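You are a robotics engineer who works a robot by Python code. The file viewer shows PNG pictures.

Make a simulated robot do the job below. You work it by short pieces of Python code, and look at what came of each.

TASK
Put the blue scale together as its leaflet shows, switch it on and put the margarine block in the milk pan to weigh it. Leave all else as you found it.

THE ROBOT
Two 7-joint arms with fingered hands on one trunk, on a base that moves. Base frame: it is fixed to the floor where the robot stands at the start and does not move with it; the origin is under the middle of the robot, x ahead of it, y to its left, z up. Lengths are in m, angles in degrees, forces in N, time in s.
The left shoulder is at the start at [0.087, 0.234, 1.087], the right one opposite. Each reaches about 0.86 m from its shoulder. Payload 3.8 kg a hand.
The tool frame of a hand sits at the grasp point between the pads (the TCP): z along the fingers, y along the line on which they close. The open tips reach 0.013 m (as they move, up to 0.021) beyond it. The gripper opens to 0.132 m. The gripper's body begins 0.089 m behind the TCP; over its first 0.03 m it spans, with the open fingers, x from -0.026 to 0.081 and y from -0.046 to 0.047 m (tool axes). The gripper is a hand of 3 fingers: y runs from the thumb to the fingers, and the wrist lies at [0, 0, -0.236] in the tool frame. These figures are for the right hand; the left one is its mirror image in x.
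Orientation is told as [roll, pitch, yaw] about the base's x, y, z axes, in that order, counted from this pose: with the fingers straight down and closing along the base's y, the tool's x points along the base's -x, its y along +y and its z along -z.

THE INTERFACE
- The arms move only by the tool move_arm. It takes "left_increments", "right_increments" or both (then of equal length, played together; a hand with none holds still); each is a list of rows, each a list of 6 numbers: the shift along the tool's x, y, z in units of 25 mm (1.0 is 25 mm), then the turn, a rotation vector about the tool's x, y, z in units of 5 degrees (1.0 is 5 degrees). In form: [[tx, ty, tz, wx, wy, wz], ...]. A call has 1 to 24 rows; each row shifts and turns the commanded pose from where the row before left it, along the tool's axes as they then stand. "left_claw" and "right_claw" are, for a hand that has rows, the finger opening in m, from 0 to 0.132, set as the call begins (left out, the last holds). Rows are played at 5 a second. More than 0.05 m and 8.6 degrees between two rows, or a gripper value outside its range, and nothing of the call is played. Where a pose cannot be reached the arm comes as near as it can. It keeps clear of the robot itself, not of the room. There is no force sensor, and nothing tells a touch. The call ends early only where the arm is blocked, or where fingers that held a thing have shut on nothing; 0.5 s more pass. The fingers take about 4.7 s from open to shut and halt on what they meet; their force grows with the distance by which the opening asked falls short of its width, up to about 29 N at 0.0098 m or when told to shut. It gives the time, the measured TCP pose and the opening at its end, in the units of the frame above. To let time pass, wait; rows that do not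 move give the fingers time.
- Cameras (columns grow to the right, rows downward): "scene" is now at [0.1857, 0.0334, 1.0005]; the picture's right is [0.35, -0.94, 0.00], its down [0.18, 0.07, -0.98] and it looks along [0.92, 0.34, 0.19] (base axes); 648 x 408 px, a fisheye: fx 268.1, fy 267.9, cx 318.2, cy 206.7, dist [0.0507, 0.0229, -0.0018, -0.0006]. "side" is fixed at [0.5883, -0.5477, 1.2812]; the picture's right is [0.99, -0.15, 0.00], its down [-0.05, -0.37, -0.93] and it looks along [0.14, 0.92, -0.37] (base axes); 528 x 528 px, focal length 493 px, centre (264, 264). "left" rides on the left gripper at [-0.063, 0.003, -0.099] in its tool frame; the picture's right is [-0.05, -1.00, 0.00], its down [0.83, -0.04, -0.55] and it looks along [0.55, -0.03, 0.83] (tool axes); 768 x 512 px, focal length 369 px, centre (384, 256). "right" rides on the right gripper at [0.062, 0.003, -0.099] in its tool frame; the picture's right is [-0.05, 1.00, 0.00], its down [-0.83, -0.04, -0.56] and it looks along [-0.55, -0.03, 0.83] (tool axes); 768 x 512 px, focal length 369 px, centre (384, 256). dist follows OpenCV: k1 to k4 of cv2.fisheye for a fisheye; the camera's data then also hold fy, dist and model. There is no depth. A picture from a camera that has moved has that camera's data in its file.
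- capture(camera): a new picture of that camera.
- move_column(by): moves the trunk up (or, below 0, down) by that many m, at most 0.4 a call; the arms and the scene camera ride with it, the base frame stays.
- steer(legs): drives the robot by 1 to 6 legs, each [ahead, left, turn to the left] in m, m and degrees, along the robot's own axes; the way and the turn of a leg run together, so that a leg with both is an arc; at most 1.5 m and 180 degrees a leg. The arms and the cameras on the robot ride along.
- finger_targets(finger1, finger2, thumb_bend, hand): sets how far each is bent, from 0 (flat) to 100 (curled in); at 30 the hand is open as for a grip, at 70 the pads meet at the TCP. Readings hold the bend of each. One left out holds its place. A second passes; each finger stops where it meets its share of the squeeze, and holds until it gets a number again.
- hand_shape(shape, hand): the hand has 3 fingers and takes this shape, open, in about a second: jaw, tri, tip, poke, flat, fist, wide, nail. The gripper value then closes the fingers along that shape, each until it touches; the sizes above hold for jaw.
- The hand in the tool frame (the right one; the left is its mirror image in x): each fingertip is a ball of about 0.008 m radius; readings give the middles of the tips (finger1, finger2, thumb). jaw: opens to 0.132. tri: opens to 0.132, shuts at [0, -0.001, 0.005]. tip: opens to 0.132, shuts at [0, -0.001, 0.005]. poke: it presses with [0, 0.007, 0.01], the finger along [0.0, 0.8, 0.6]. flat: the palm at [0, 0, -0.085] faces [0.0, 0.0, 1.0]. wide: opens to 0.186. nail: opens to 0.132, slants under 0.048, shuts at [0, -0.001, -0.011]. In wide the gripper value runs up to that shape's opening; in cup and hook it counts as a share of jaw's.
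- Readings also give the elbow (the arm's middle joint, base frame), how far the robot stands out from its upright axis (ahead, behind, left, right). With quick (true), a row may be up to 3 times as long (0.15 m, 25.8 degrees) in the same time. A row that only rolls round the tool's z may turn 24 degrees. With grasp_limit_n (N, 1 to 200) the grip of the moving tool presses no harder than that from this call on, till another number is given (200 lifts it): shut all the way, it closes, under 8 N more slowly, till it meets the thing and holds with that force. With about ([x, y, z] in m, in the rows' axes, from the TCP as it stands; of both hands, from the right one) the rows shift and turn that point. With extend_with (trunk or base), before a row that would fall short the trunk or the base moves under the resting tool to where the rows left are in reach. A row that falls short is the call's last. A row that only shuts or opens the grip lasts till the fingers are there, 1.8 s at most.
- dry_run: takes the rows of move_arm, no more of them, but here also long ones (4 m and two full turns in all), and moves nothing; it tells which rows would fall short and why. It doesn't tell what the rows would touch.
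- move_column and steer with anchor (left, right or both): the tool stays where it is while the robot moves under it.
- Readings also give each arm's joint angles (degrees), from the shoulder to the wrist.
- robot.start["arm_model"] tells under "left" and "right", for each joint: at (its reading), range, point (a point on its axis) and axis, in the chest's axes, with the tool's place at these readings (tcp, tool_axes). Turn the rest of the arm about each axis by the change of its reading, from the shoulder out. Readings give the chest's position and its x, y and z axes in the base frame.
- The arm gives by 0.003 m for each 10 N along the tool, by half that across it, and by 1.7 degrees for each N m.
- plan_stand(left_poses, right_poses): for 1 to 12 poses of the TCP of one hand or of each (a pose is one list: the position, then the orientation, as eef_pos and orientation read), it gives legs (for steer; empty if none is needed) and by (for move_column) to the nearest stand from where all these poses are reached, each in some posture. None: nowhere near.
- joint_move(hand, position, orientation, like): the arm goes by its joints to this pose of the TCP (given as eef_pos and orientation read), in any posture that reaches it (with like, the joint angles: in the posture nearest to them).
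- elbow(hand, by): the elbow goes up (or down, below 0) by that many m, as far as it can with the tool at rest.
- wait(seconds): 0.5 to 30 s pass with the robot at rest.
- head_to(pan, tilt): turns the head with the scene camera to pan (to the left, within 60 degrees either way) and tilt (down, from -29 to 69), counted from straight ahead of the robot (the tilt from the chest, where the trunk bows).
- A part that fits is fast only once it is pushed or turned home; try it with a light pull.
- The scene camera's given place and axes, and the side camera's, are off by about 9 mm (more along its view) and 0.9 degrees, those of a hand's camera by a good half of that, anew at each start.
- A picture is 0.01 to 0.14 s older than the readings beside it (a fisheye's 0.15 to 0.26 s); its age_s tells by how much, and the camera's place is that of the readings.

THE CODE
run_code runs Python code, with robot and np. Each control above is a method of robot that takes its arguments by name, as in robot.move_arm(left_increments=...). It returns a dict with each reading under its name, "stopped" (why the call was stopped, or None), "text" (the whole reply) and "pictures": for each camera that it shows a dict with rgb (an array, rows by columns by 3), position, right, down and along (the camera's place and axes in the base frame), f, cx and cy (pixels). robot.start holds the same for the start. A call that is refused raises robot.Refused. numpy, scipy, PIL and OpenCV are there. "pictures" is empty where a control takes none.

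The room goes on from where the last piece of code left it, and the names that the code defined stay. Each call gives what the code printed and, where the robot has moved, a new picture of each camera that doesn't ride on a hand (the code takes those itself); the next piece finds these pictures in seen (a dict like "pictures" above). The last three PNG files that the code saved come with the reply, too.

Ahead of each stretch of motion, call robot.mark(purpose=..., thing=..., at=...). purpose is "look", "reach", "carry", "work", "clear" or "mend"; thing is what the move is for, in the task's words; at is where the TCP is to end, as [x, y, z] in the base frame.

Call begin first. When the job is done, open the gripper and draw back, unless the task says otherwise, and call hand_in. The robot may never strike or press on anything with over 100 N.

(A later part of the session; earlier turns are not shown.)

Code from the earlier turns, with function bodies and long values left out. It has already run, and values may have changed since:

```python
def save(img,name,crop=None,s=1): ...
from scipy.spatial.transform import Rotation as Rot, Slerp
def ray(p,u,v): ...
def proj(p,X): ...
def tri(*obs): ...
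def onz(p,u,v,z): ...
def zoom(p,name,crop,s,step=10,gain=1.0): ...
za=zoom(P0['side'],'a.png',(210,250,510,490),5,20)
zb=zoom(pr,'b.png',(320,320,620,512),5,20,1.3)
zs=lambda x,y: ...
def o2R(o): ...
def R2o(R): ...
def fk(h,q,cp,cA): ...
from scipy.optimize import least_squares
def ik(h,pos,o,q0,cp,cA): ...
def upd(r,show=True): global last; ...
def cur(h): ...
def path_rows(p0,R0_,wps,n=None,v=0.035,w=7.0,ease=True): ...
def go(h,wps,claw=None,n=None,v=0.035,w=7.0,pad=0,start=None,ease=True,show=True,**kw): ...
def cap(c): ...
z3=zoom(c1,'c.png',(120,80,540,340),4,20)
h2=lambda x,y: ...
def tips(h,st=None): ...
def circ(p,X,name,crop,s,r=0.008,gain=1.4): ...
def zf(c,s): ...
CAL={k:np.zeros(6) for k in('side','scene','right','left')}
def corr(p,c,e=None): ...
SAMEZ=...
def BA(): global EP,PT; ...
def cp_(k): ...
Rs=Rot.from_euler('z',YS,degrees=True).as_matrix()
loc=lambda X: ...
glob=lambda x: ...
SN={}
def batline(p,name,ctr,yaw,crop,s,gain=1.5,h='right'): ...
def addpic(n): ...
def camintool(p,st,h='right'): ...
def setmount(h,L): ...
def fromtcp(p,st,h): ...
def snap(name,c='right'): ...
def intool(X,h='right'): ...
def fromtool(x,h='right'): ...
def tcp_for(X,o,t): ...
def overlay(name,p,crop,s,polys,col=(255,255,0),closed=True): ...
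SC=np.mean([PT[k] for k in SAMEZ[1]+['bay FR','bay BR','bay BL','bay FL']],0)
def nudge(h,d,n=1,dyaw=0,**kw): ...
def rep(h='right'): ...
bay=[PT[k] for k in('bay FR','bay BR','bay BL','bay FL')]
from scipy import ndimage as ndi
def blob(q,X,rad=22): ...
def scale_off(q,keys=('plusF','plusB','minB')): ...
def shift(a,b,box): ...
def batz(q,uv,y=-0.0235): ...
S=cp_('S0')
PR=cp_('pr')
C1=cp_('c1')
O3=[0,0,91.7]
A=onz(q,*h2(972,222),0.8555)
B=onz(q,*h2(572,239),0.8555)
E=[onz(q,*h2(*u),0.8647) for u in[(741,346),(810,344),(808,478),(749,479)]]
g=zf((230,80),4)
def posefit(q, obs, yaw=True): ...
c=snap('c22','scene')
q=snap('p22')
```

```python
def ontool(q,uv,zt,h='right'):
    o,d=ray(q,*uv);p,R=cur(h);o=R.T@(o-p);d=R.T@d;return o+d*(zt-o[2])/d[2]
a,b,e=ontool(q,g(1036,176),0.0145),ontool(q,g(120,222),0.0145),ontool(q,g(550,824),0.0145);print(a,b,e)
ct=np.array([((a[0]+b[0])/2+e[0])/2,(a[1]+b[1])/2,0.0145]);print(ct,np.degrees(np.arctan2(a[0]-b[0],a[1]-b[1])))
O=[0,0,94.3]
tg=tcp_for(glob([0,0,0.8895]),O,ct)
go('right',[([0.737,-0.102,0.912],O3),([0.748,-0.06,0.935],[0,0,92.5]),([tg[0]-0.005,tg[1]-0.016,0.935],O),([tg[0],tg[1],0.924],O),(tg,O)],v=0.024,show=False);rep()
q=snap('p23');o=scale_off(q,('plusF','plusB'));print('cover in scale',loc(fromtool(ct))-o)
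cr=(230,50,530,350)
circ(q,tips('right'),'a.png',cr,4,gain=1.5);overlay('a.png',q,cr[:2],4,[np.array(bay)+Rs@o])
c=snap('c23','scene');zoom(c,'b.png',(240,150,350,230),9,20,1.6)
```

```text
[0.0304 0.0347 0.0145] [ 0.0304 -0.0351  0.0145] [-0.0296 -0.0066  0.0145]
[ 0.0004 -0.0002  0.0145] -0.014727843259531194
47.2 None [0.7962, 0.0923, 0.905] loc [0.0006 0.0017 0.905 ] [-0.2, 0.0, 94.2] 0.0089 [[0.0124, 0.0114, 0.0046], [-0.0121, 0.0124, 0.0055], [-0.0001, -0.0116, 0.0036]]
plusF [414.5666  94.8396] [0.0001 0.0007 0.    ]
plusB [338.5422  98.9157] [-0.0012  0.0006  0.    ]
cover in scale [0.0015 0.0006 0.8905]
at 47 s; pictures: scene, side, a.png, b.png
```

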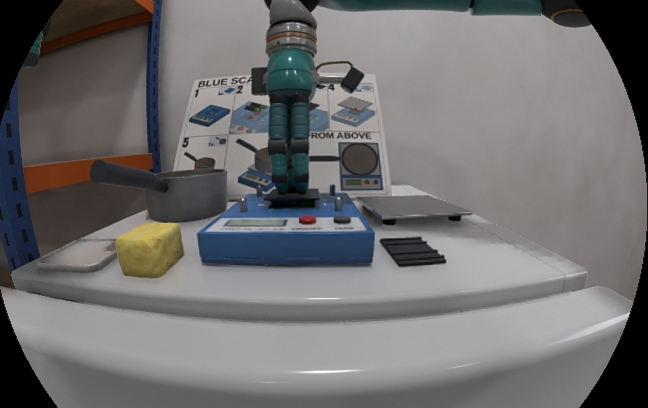

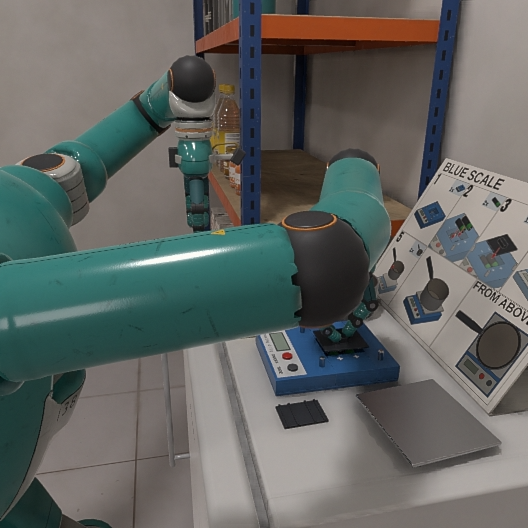

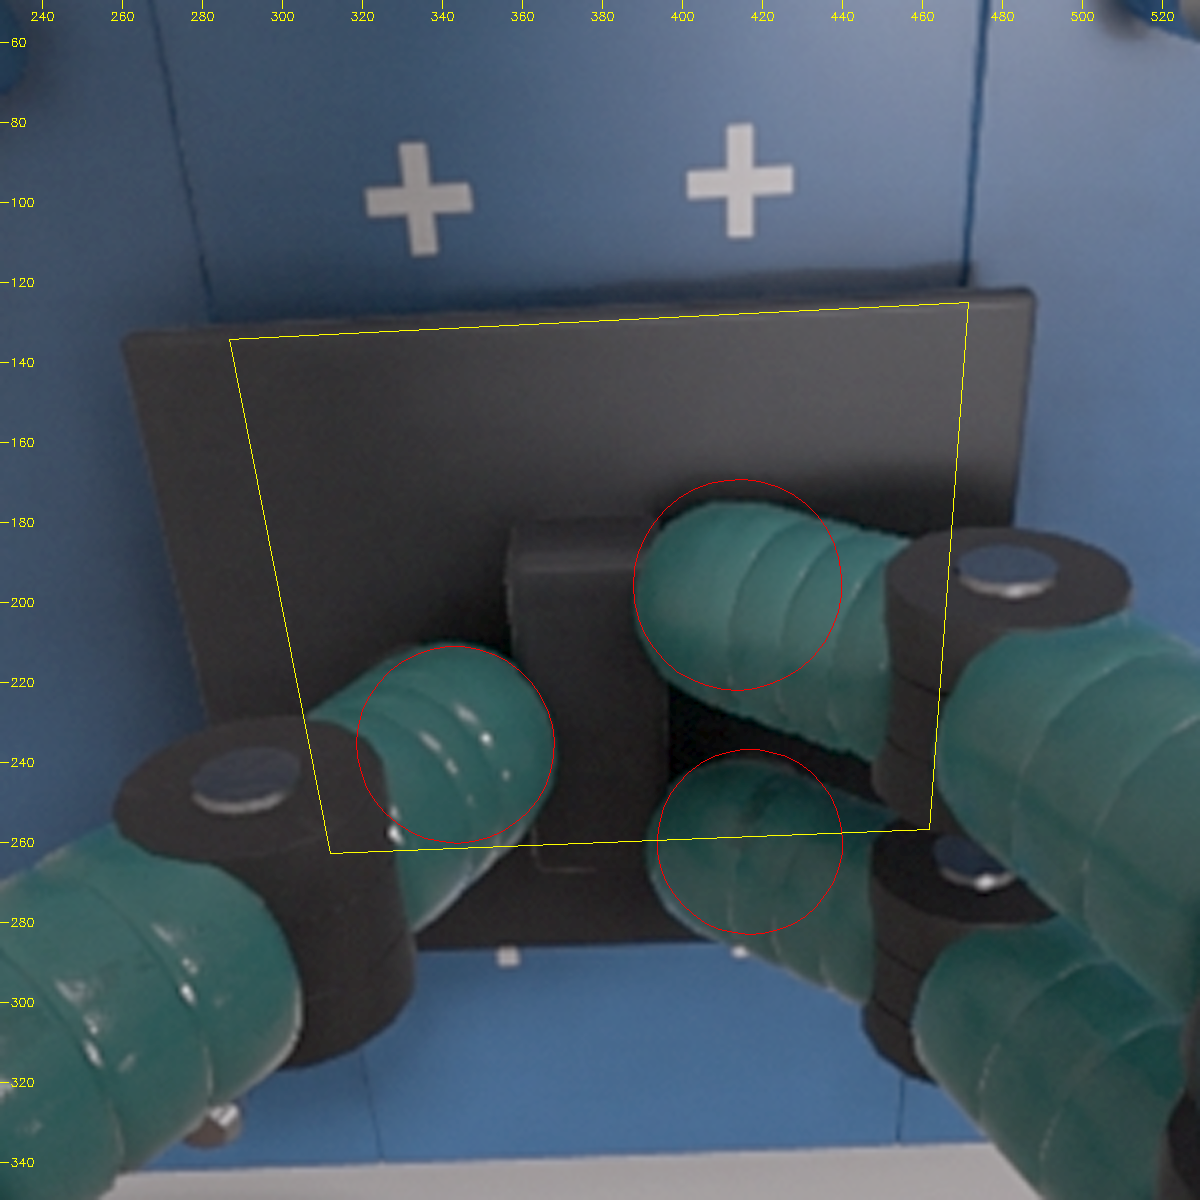

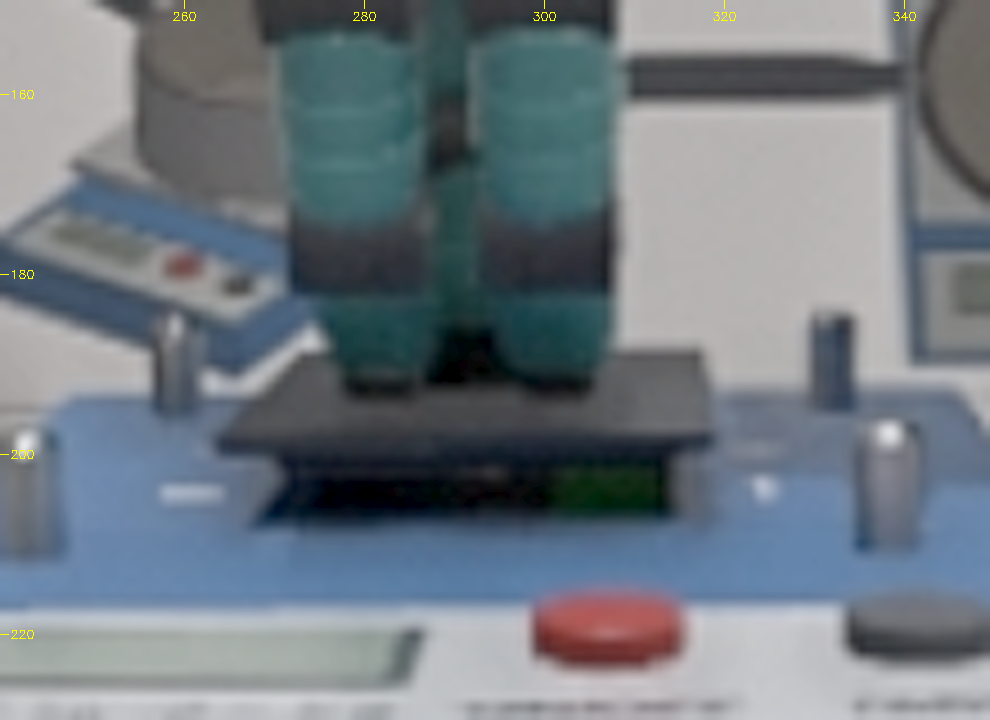

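```python
def blob(q,X,rad=24):
    u,v=proj(q,X)[0];u0,v0=max(int(u)-rad,0),max(int(v)-rad,0)
    im=q['rgb'][v0:v0+2*rad,u0:u0+2*rad,0].astype(float)
    m=im>(np.median(im)+np.percentile(im,97))/2;L,n=ndi.label(m)
    if n==0: return None
    cs=np.array(ndi.center_of_mass(m,L,range(1,n+1)))[:,::-1]+[u0,v0];sz=ndi.sum(m,L,range(1,n+1))
    return cs[np.argmax(sz)]
o=scale_off(q,('plusF','plusB'));e=loc(fromtool(ct))-o;print(e)
nudge('right',Rs@[-e[0],-e[1],-0.0062],n=3);rep()
q=snap('p24');o=scale_off(q,('plusF','plusB'));e=loc(fromtool(ct))-o;print('cover in scale',e)
circ(q,tips('right'),'a.png',cr,4,gain=1.5);overlay('a.png',q,cr[:2],4,[np.array(bay)+Rs@o])
c=snap('c24','scene');zoom(c,'b.png',(240,150,350,230),9,20,1.6)
```

```text
plusF [414.6136  94.7797] [0.0001 0.0006 0.    ]
plusB [334.3205  99.2596] [0.0002 0.0006 0.    ]
[0.0008 0.0006 0.8905]
48.2 None [0.7943, 0.0914, 0.8985] loc [-0.0013  0.0009  0.8985] [-0.2, 0.0, 94.2] 0.0089 [[0.0124, 0.0114, 0.0046], [-0.0121, 0.0124, 0.0055], [-0.0001, -0.0116, 0.0036]]
plusF [412.9884 103.1948] [-0.001   0.0011  0.    ]
plusB [328.5651 107.8136] [-0.0007  0.0011  0.    ]
cover in scale [-0.0002 -0.0006  0.884 ]
at 48 s; pictures: scene, side, a.png, b.png
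```

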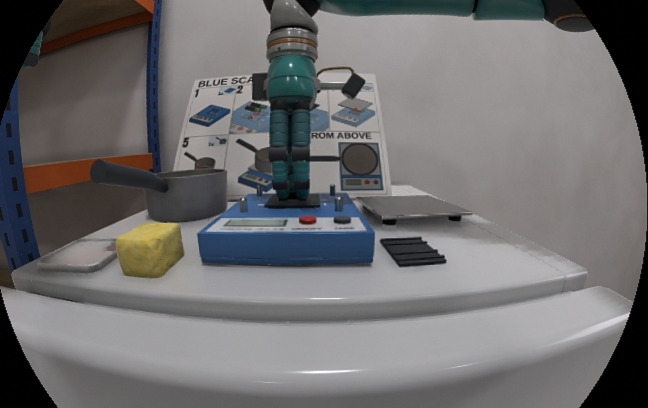

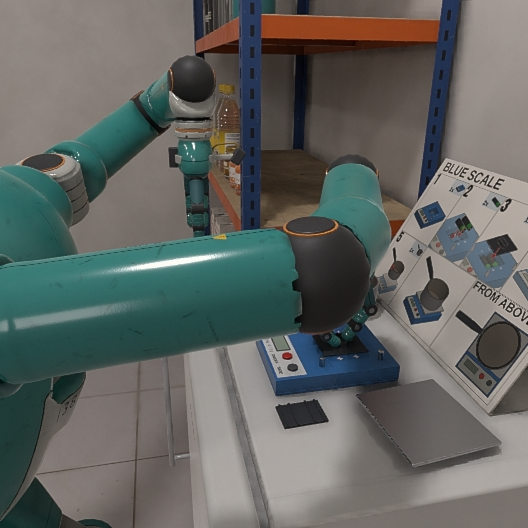

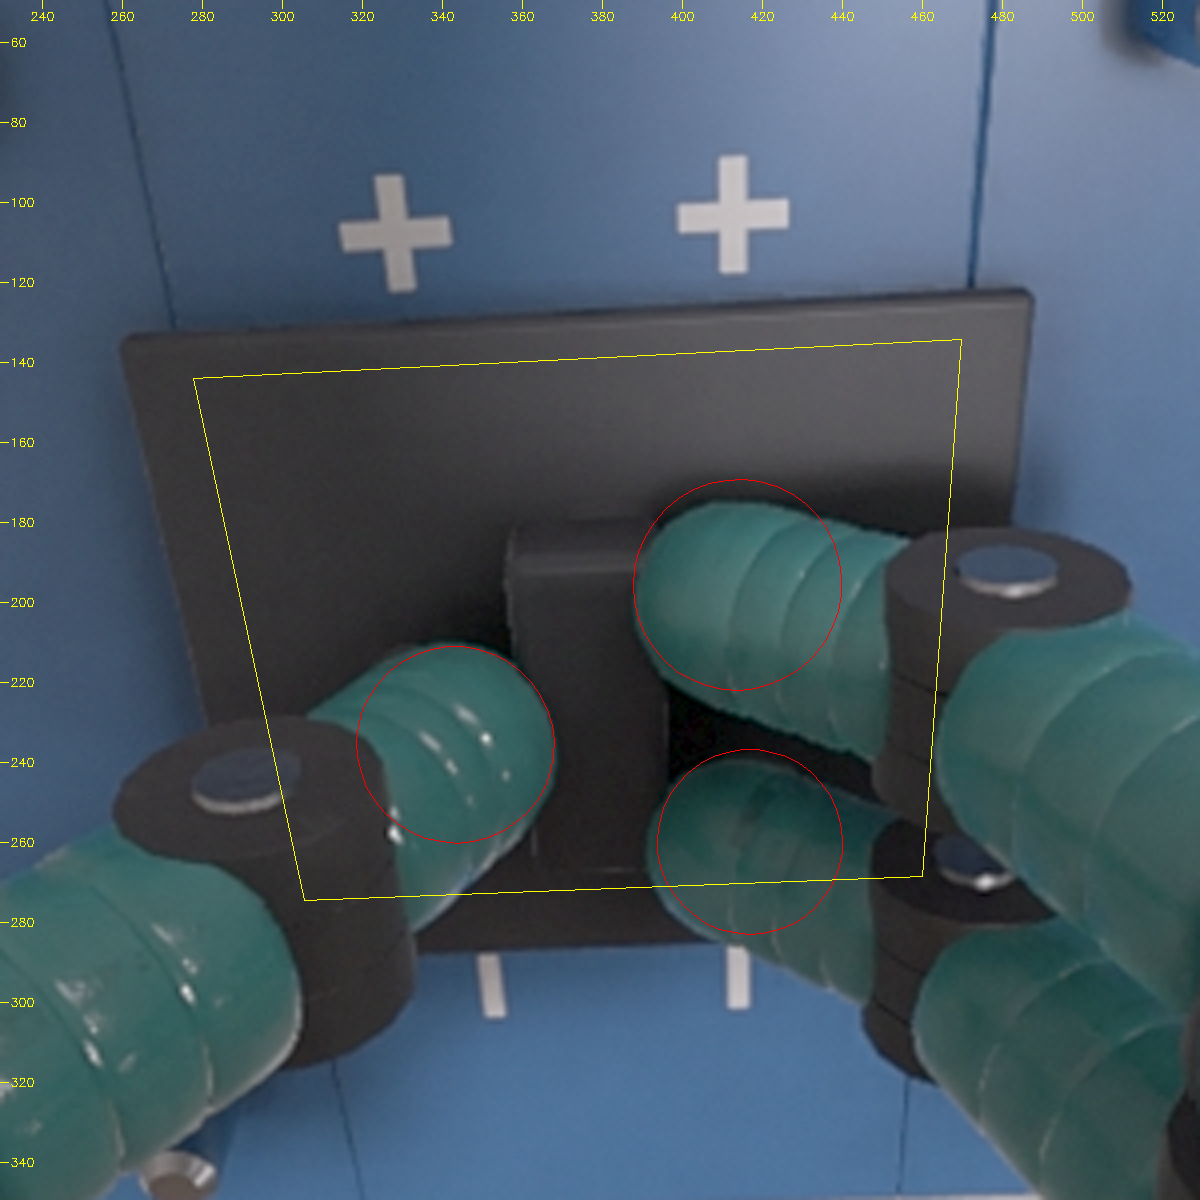

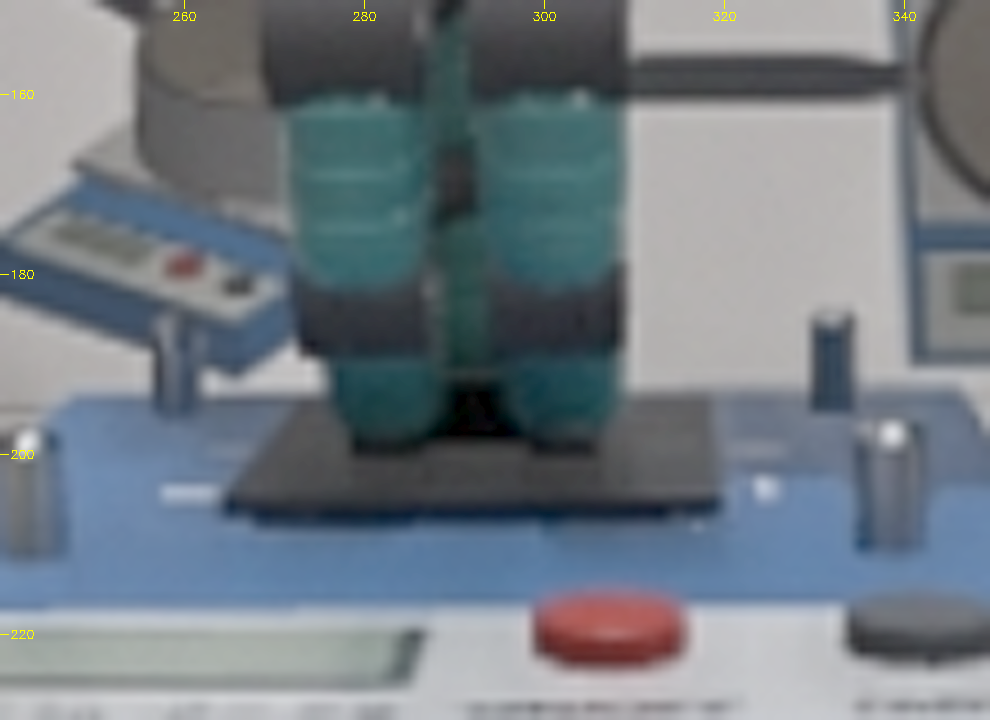

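```python
robot.mark(purpose='work',thing='battery cover',at=[SC[0],SC[1],0.895])
pfree=cur('right')
nudge('right',Rs@[0.0001,0.0003,-0.0085],n=4);rep()
q=snap('p25');o=scale_off(q,('plusF','plusB'));e=loc(fromtool(ct))-o;print('cover in scale',e)
circ(q,tips('right'),'a.png',cr,4,gain=1.5);overlay('a.png',q,cr[:2],4,[np.array(bay)+Rs@o])
c=snap('c25','scene');zoom(c,'b.png',(240,150,350,230),9,20,1.6)
s=snap('s25','side');zoom(s,'c.png',(300,310,400,380),10,20,1.6)
```

```text
49.2 None [0.7953, 0.0909, 0.8959] loc [-0.0004  0.0003  0.8959] [-0.3, -0.1, 94.3] 0.0094 [[0.0124, 0.0114, 0.0046], [-0.0121, 0.0124, 0.0055], [0.0001, -0.0123, 0.0032]]
plusF [414.2443 101.1449] [-0.0001 -0.0006  0.    ]
plusB [328.3943 105.7943] [-0.0001 -0.0006  0.    ]
cover in scale [0.     0.0005 0.8814]
at 49 s; pictures: scene, side, a.png, b.png, c.png
```

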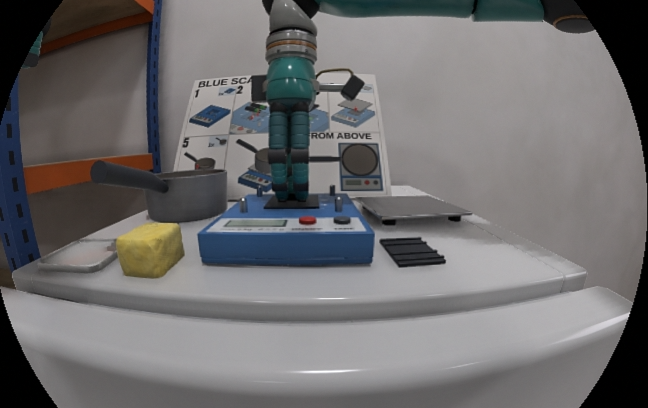

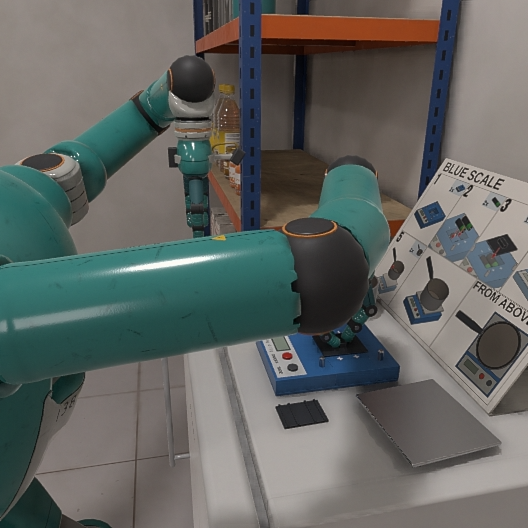

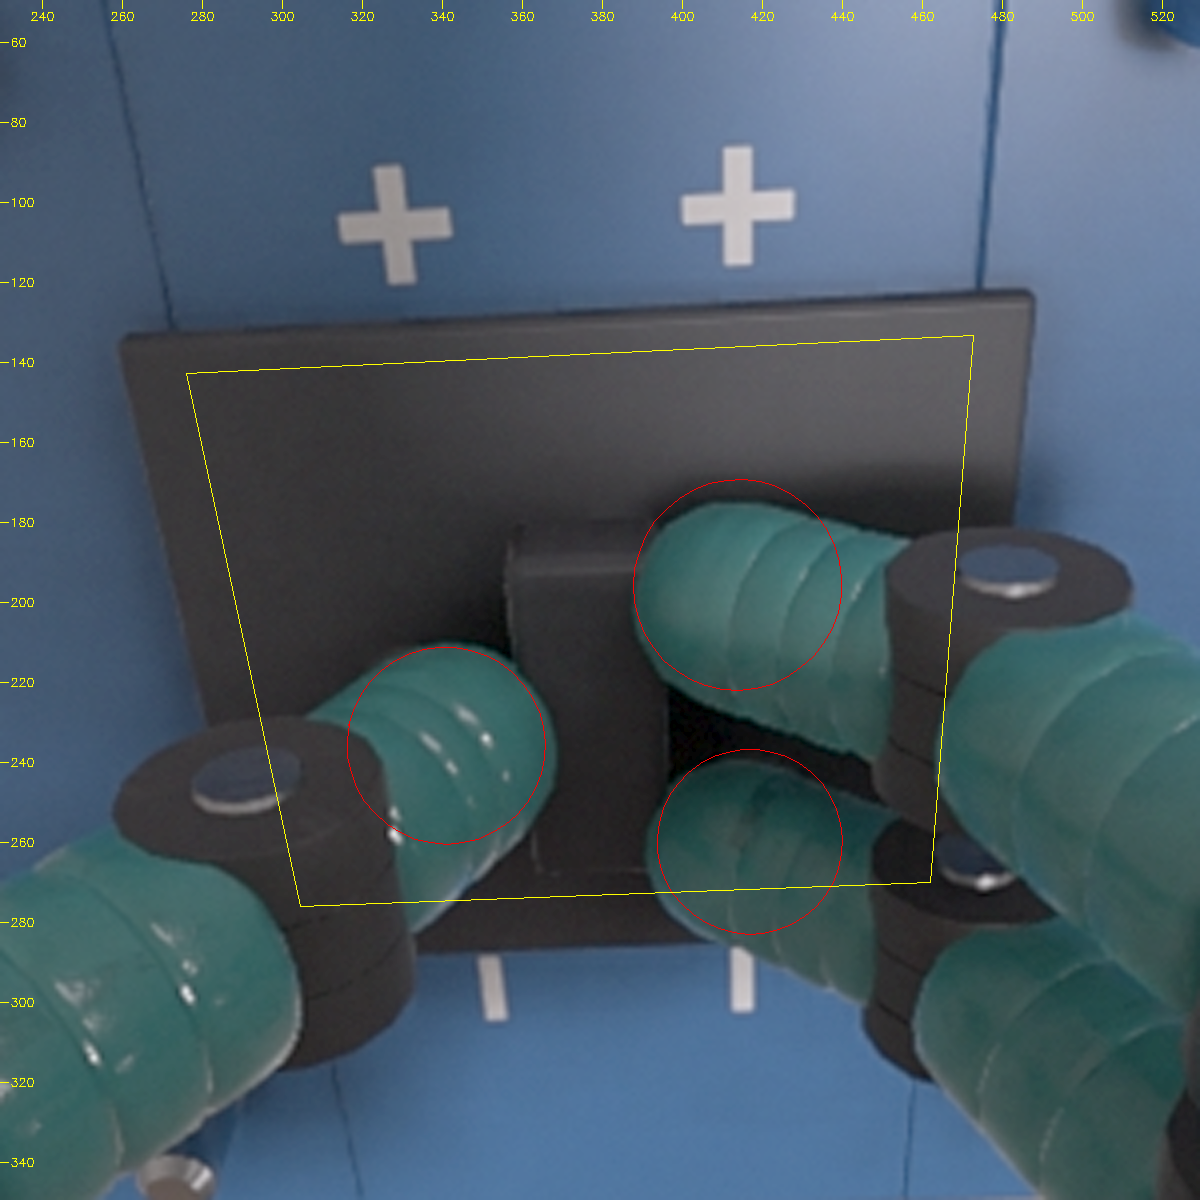

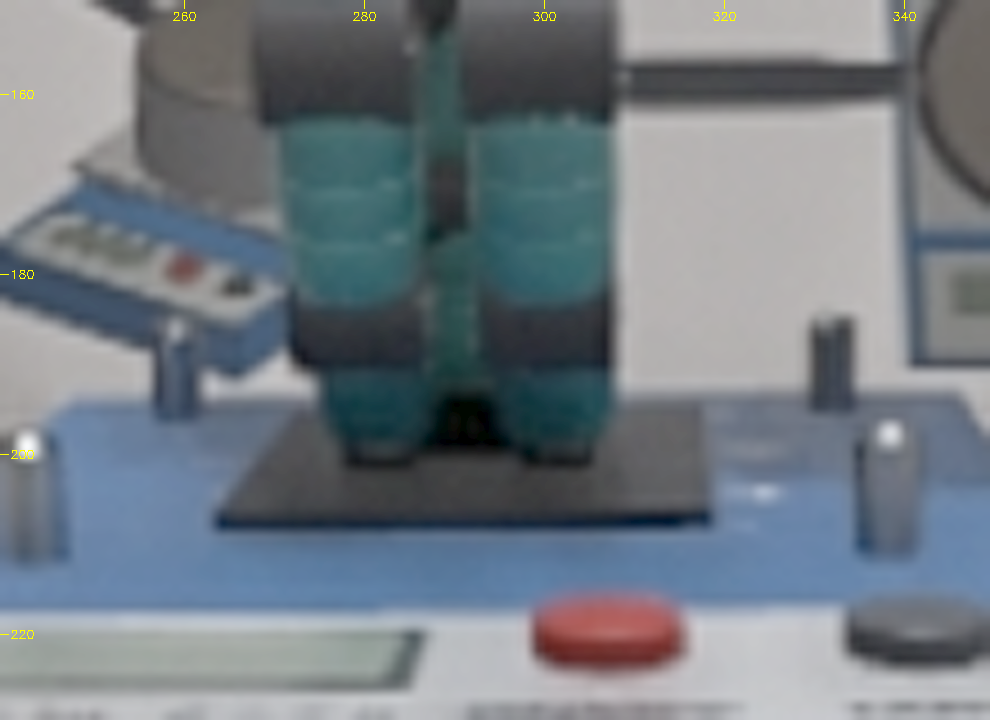

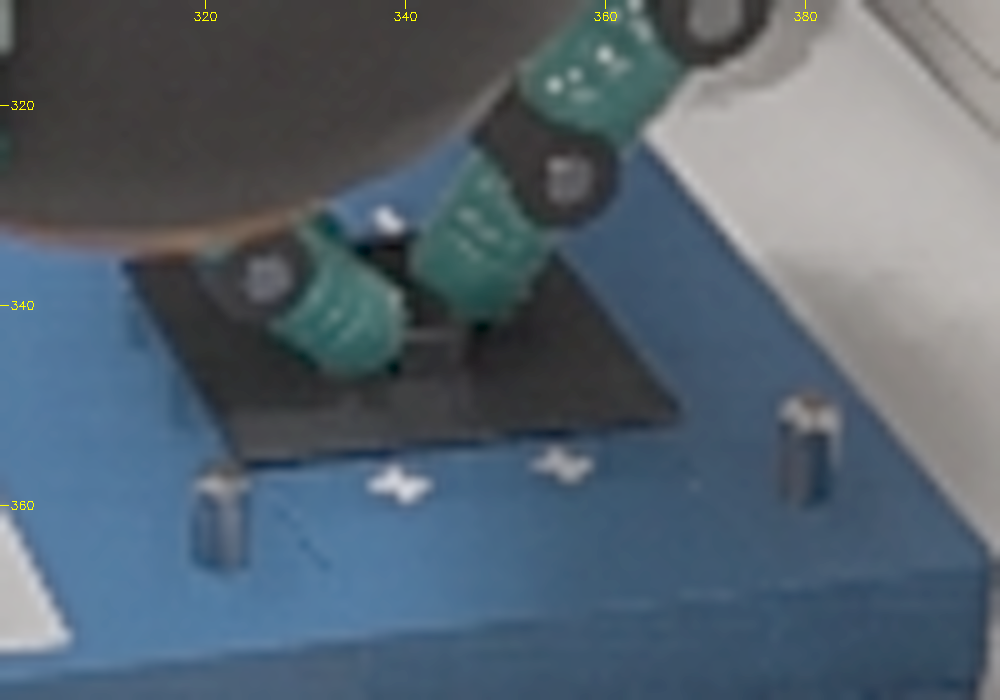

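```python
upd(robot.move_arm(right_increments=path_rows(*cur('right'),[(cur('right')[0]+[0,0,0.0092],cur('right')[1])],n=5),right_claw=0.0,grasp_limit_n=2.5),False);rep()
q=snap('p26');o=scale_off(q,('plusF','plusB'));e=loc(fromtool(ct))-o;print('cover if it rode along',e)
circ(q,tips('right'),'a.png',cr,4,gain=1.5)
c=snap('c26','scene');zoom(c,'b.png',(240,150,350,230),9,20,1.6)
s=snap('s26','side');zoom(s,'c.png',(300,310,400,380),10,20,1.6)
print(shift(SN['s25'][0]['rgb'],s['rgb'],(262,360,330,392)),shift(SN['s25'][0]['rgb'],s['rgb'],(345,347,372,355)))
```

```text
51.0 None [0.7949, 0.0914, 0.9004] loc [-0.0007  0.0009  0.9004] [-0.1, 0.0, 94.3] 0.0086 [[0.0123, 0.0108, 0.0049], [-0.0121, 0.0124, 0.0055], [0.0002, -0.0122, 0.0039]]
plusF [411.9884  98.1948] [-0.0002 -0.0001  0.    ]
plusB [329.0525 102.5926] [-0.0001 -0.0001  0.    ]
cover if it rode along [-0.0003  0.0005  0.8859]
[0.0241 0.0161] [-0.121   0.1172]
at 51 s; pictures: scene, side, a.png, b.png, c.png
```

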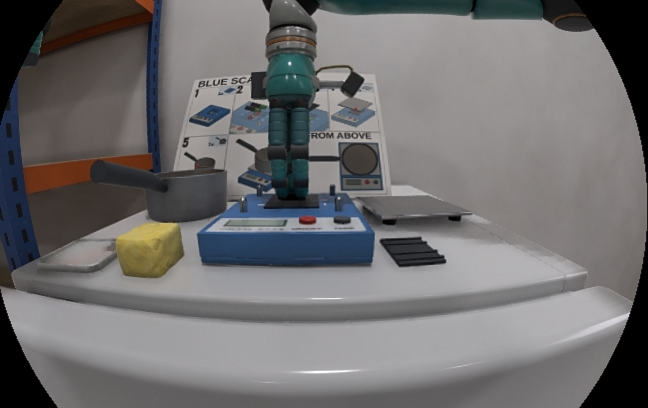

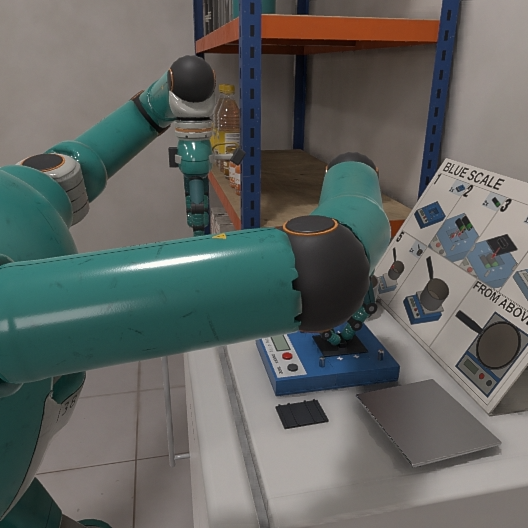

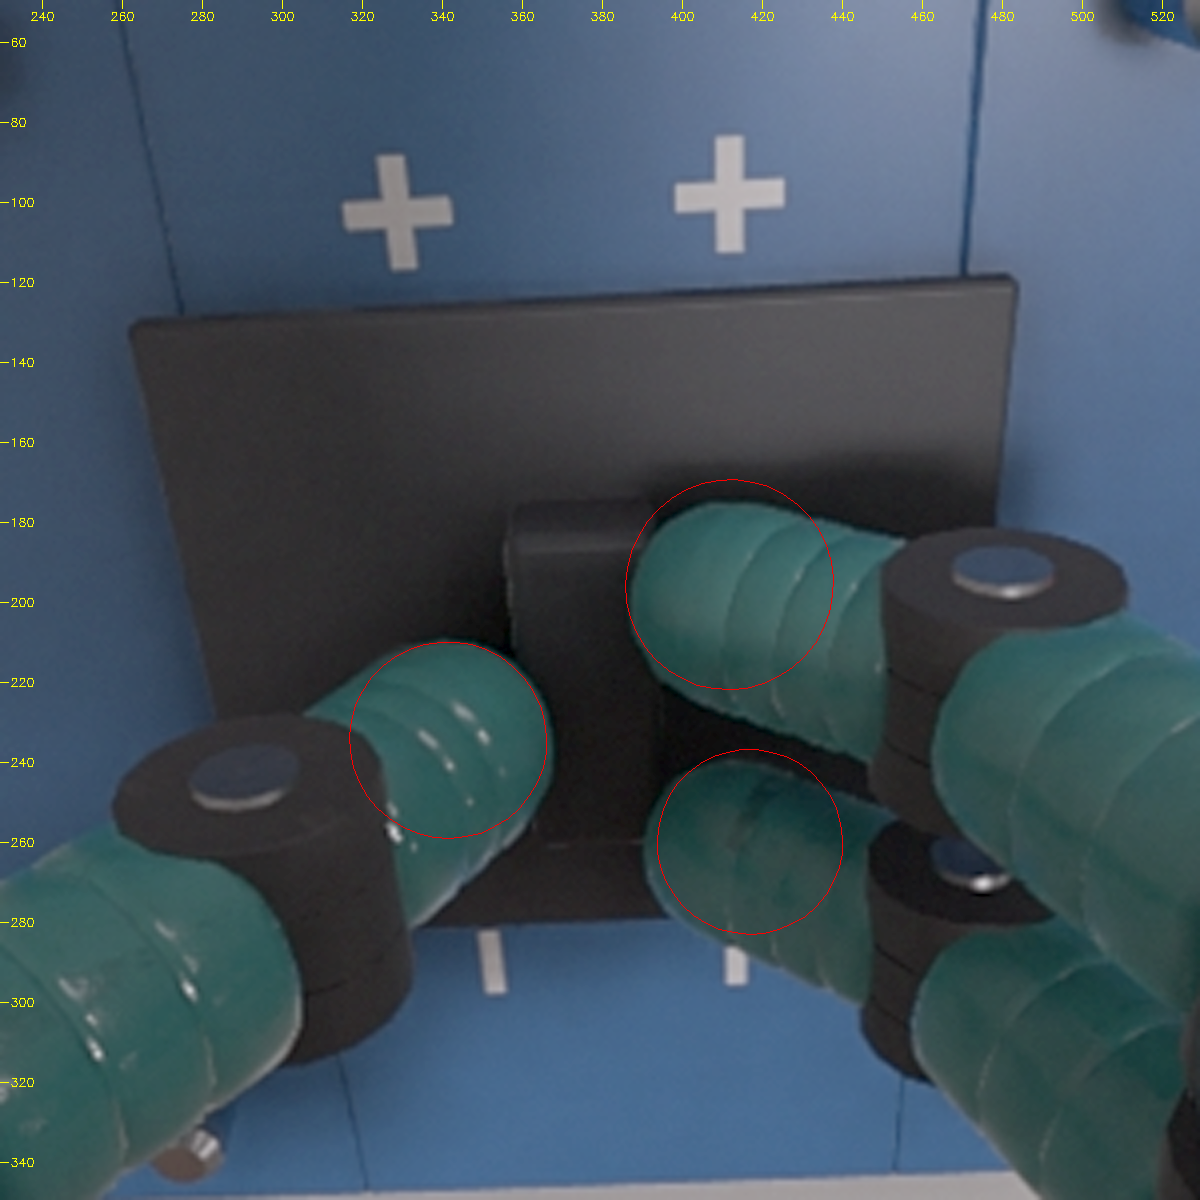

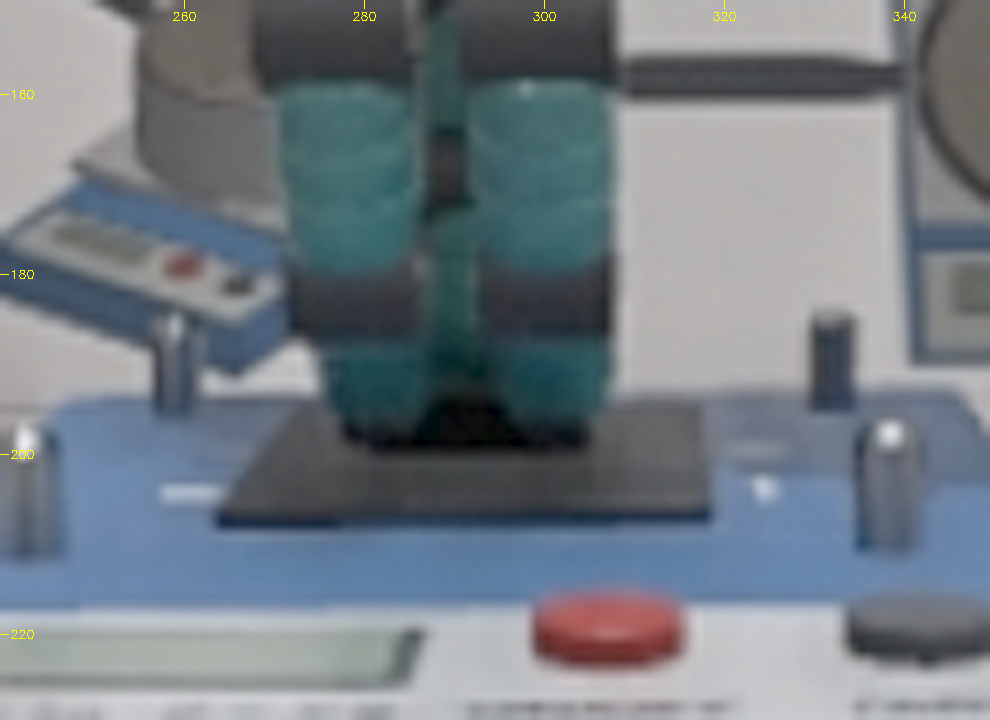

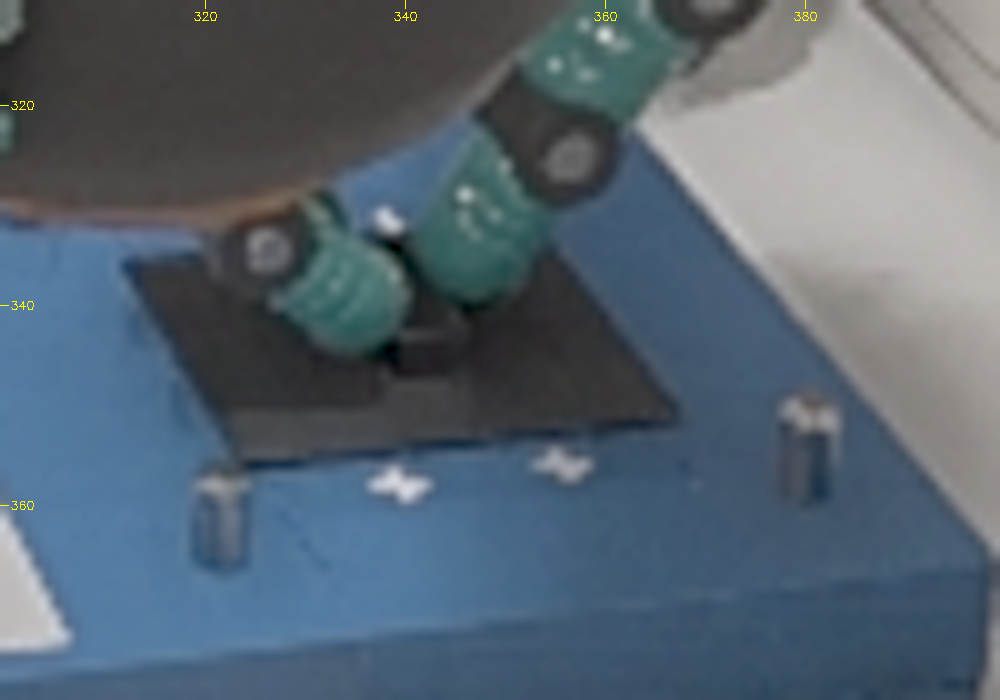

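```python
PL=np.mean([PT[k] for k in SAMEZ[3]],0);Rp=Rot.from_euler('z',10.1,degrees=True).as_matrix();print(PL,[Rp.T@(PT[k]-PL) for k in SAMEZ[3]])
for b,c_ in [((553,463),(1078,582)),((174,515),(1343,567))]:
    X,e=tri((PR,*zb(*b)),(C1,*z3(*c_)));print(X,e,Rp.T@(onz(PR,*zb(*b),0.851)-PL),Rp.T@(onz(C1,*z3(*c_),0.851)-PL))
print('leaflet corner',tri((S,*za(1398,818)),(PR,*zb(428,790)),(cp_('p1'),*h2(22,141))))
print('leaflet top R',tri((cp_('C0'),*zs(1005,66)),(C1,377,74)))
p,R=cur('right');O4=[0,0,100.1]
W=[(p+[0,0,0.018],O),([0.815,0.045,0.930],[0,0,96]),([PL[0]-0.004,PL[1]+0.012,0.922],O4),([PL[0],PL[1],0.895],O4)]
print(robot.dry_run(right_increments=path_rows(p,R,W+[([PL[0],PL[1],0.867],O4)]))['text'])
```

```text
[ 0.8629 -0.0692  0.8643] [array([-0.0622, -0.0673, -0.0003]), array([-0.0614,  0.0671,  0.0001]), array([0.0611, 0.0669, 0.0002]), array([ 0.0626, -0.0667,  0.    ])]
[ 0.8037 -0.028   0.8495] [0.0007, 0.0007] [-0.0543  0.0509 -0.0133] [-0.0542  0.0529 -0.0133]
[ 0.8223 -0.127   0.8492] [0.0004, 0.0004] [-0.0535 -0.0489 -0.0133] [-0.0546 -0.046  -0.0133]
leaflet corner (array([ 0.9584, -0.0632,  0.8548]), [0.0005, 0.0001, 0.0004])
leaflet top R (array([ 1.1008, -0.0568,  1.1159]), [0.0003, 0.0003])
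every row is in reach
right fingertips at the last pose, as now bent (base frame): [[0.854, -0.083, 0.86], [0.848, -0.06, 0.86], [0.874, -0.067, 0.861]]
at 51 s; pictures: scene, side
```

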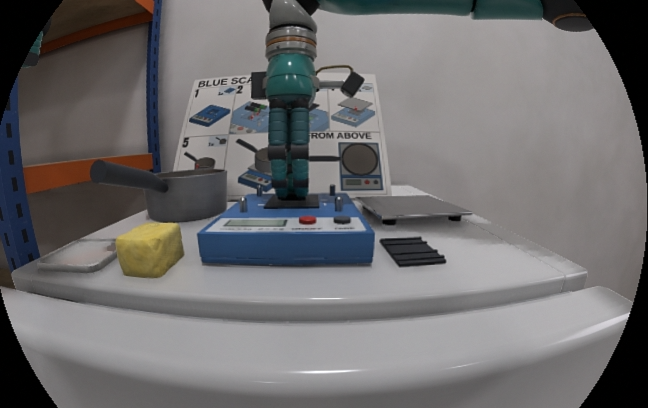

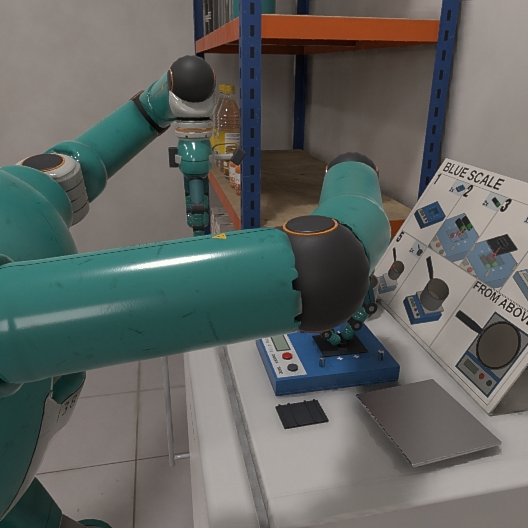

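```python
robot.mark(purpose='reach',thing='weighing plate',at=[PL[0],PL[1],0.867])
rows=[[0]*6]+path_rows(p,R,W,n=18)
upd(robot.move_arm(right_increments=rows,right_claw=0.132,grasp_limit_n=200),False);rep()
q=snap('p27');c=snap('c27','scene')
circ(q,tips('right'),'a.png',(0,0,768,512),2,gain=1.2);overlay('a.png',q,(0,0),2,[[PT[k] for k in SAMEZ[3]]])
circ(c,tips('right'),'b.png',(230,130,500,260),5)
```

```text
56.8 None [0.8619, -0.0695, 0.8934] loc [ 0.054  -0.1646  0.8934] [0.4, 0.1, 100.1] 0.1317 [[0.0127, 0.0738, 0.0049], [-0.0119, 0.0734, 0.0053], [0.0, -0.0753, 0.0037]]
at 57 s; pictures: scene, side, a.png, b.png
```

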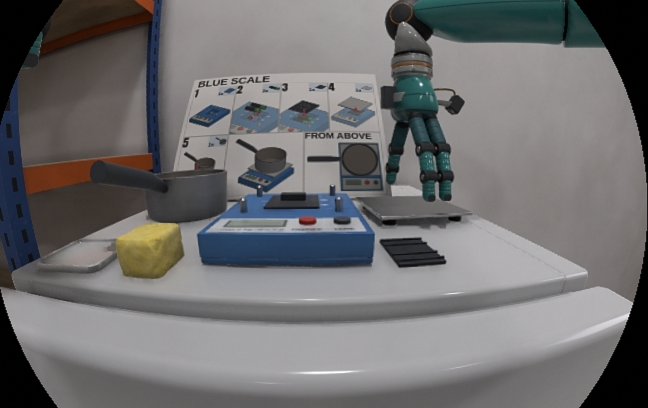

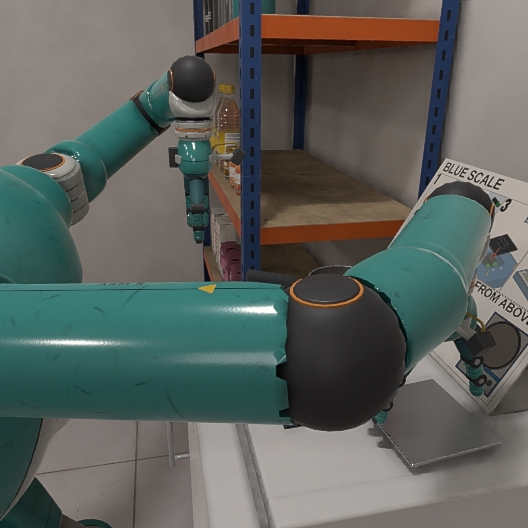

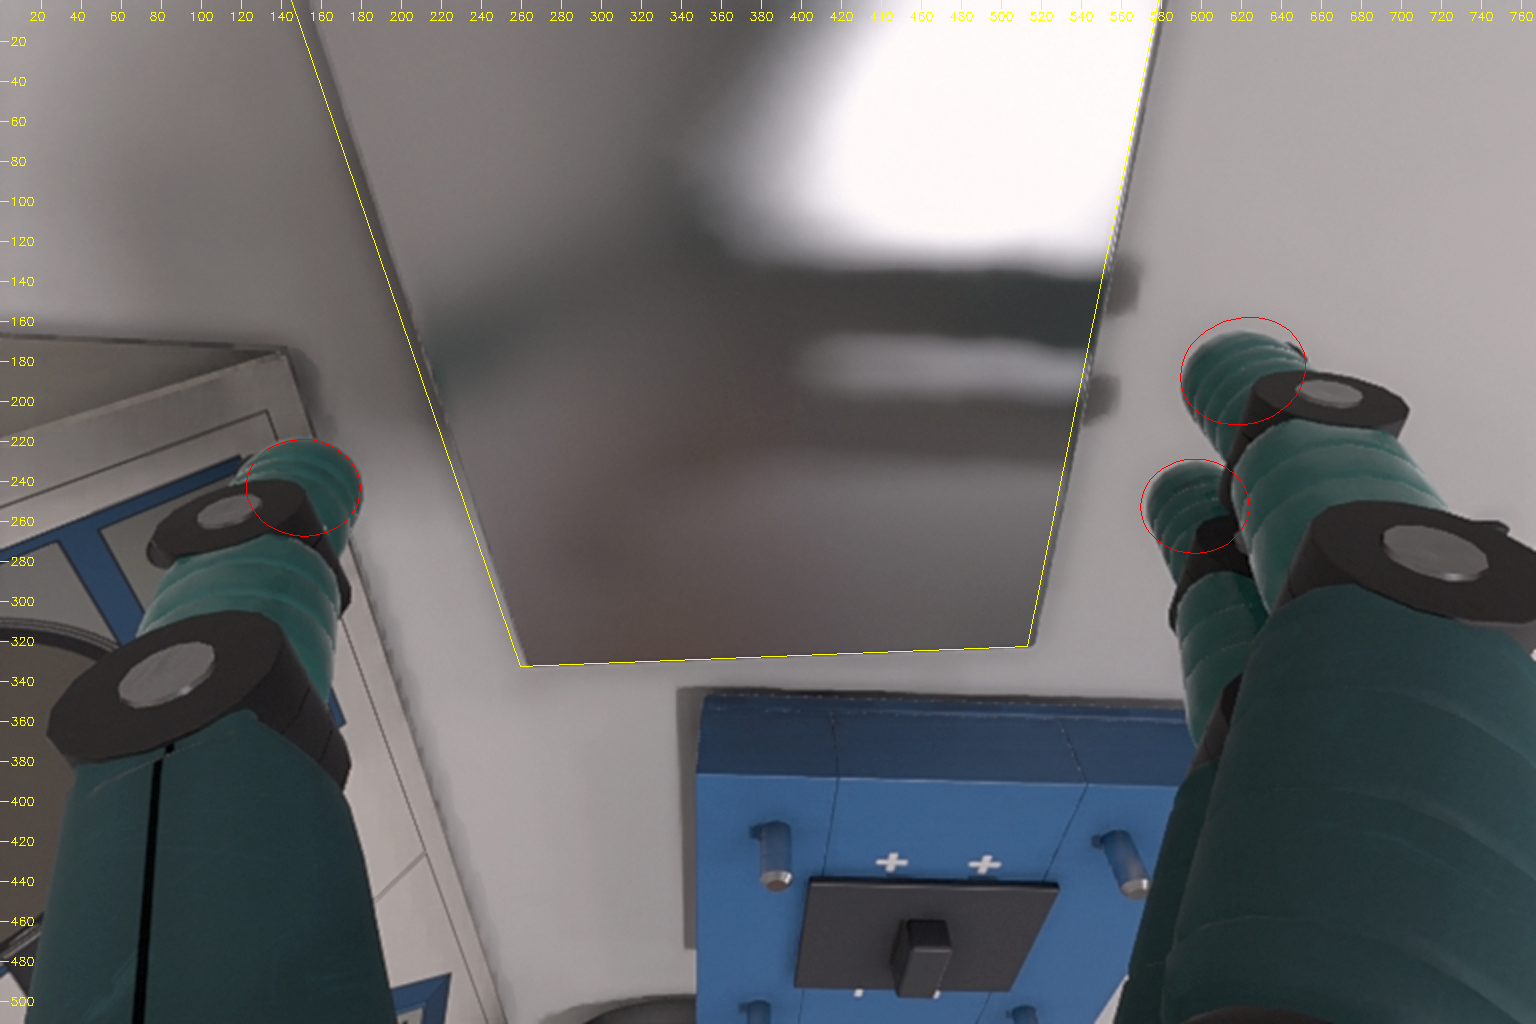

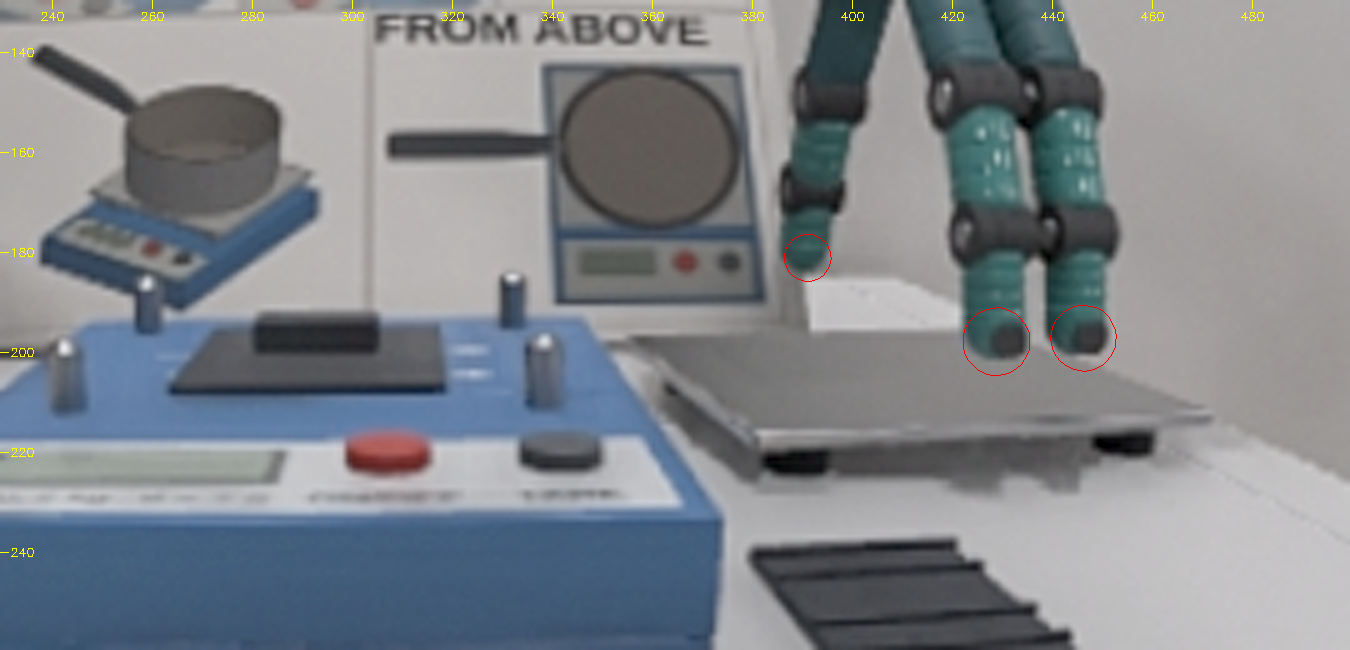

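```python
go('right',[([0.861,-0.0694,0.880],O4),([0.861,-0.0694,0.8638],O4)],n=5,show=False);rep()
q=snap('p28');c=snap('c28','scene');s=snap('s28','side')
circ(q,tips('right'),'a.png',(0,0,768,512),2,gain=1.2);overlay('a.png',q,(0,0),2,[[PT[k] for k in SAMEZ[3]]])
circ(c,tips('right'),'b.png',(350,160,500,250),9)
print(posefit(q,[(PT['plate FL'],h2(1060,710)),(PT['plate BL'],h2(490,730))],False))
```

```text
58.3 None [0.8623, -0.069, 0.8653] loc [ 0.0545 -0.1641  0.8653] [-0.2, 0.1, 100.2] 0.1317 [[0.0127, 0.0738, 0.0049], [-0.0119, 0.0734, 0.0053], [0.0, -0.0753, 0.0037]]
(array([ 0.0008, -0.0021, -0.0063,  0.    ]), np.float64(1.1493751212485677))
at 58 s; pictures: scene, side, a.png, b.png
```

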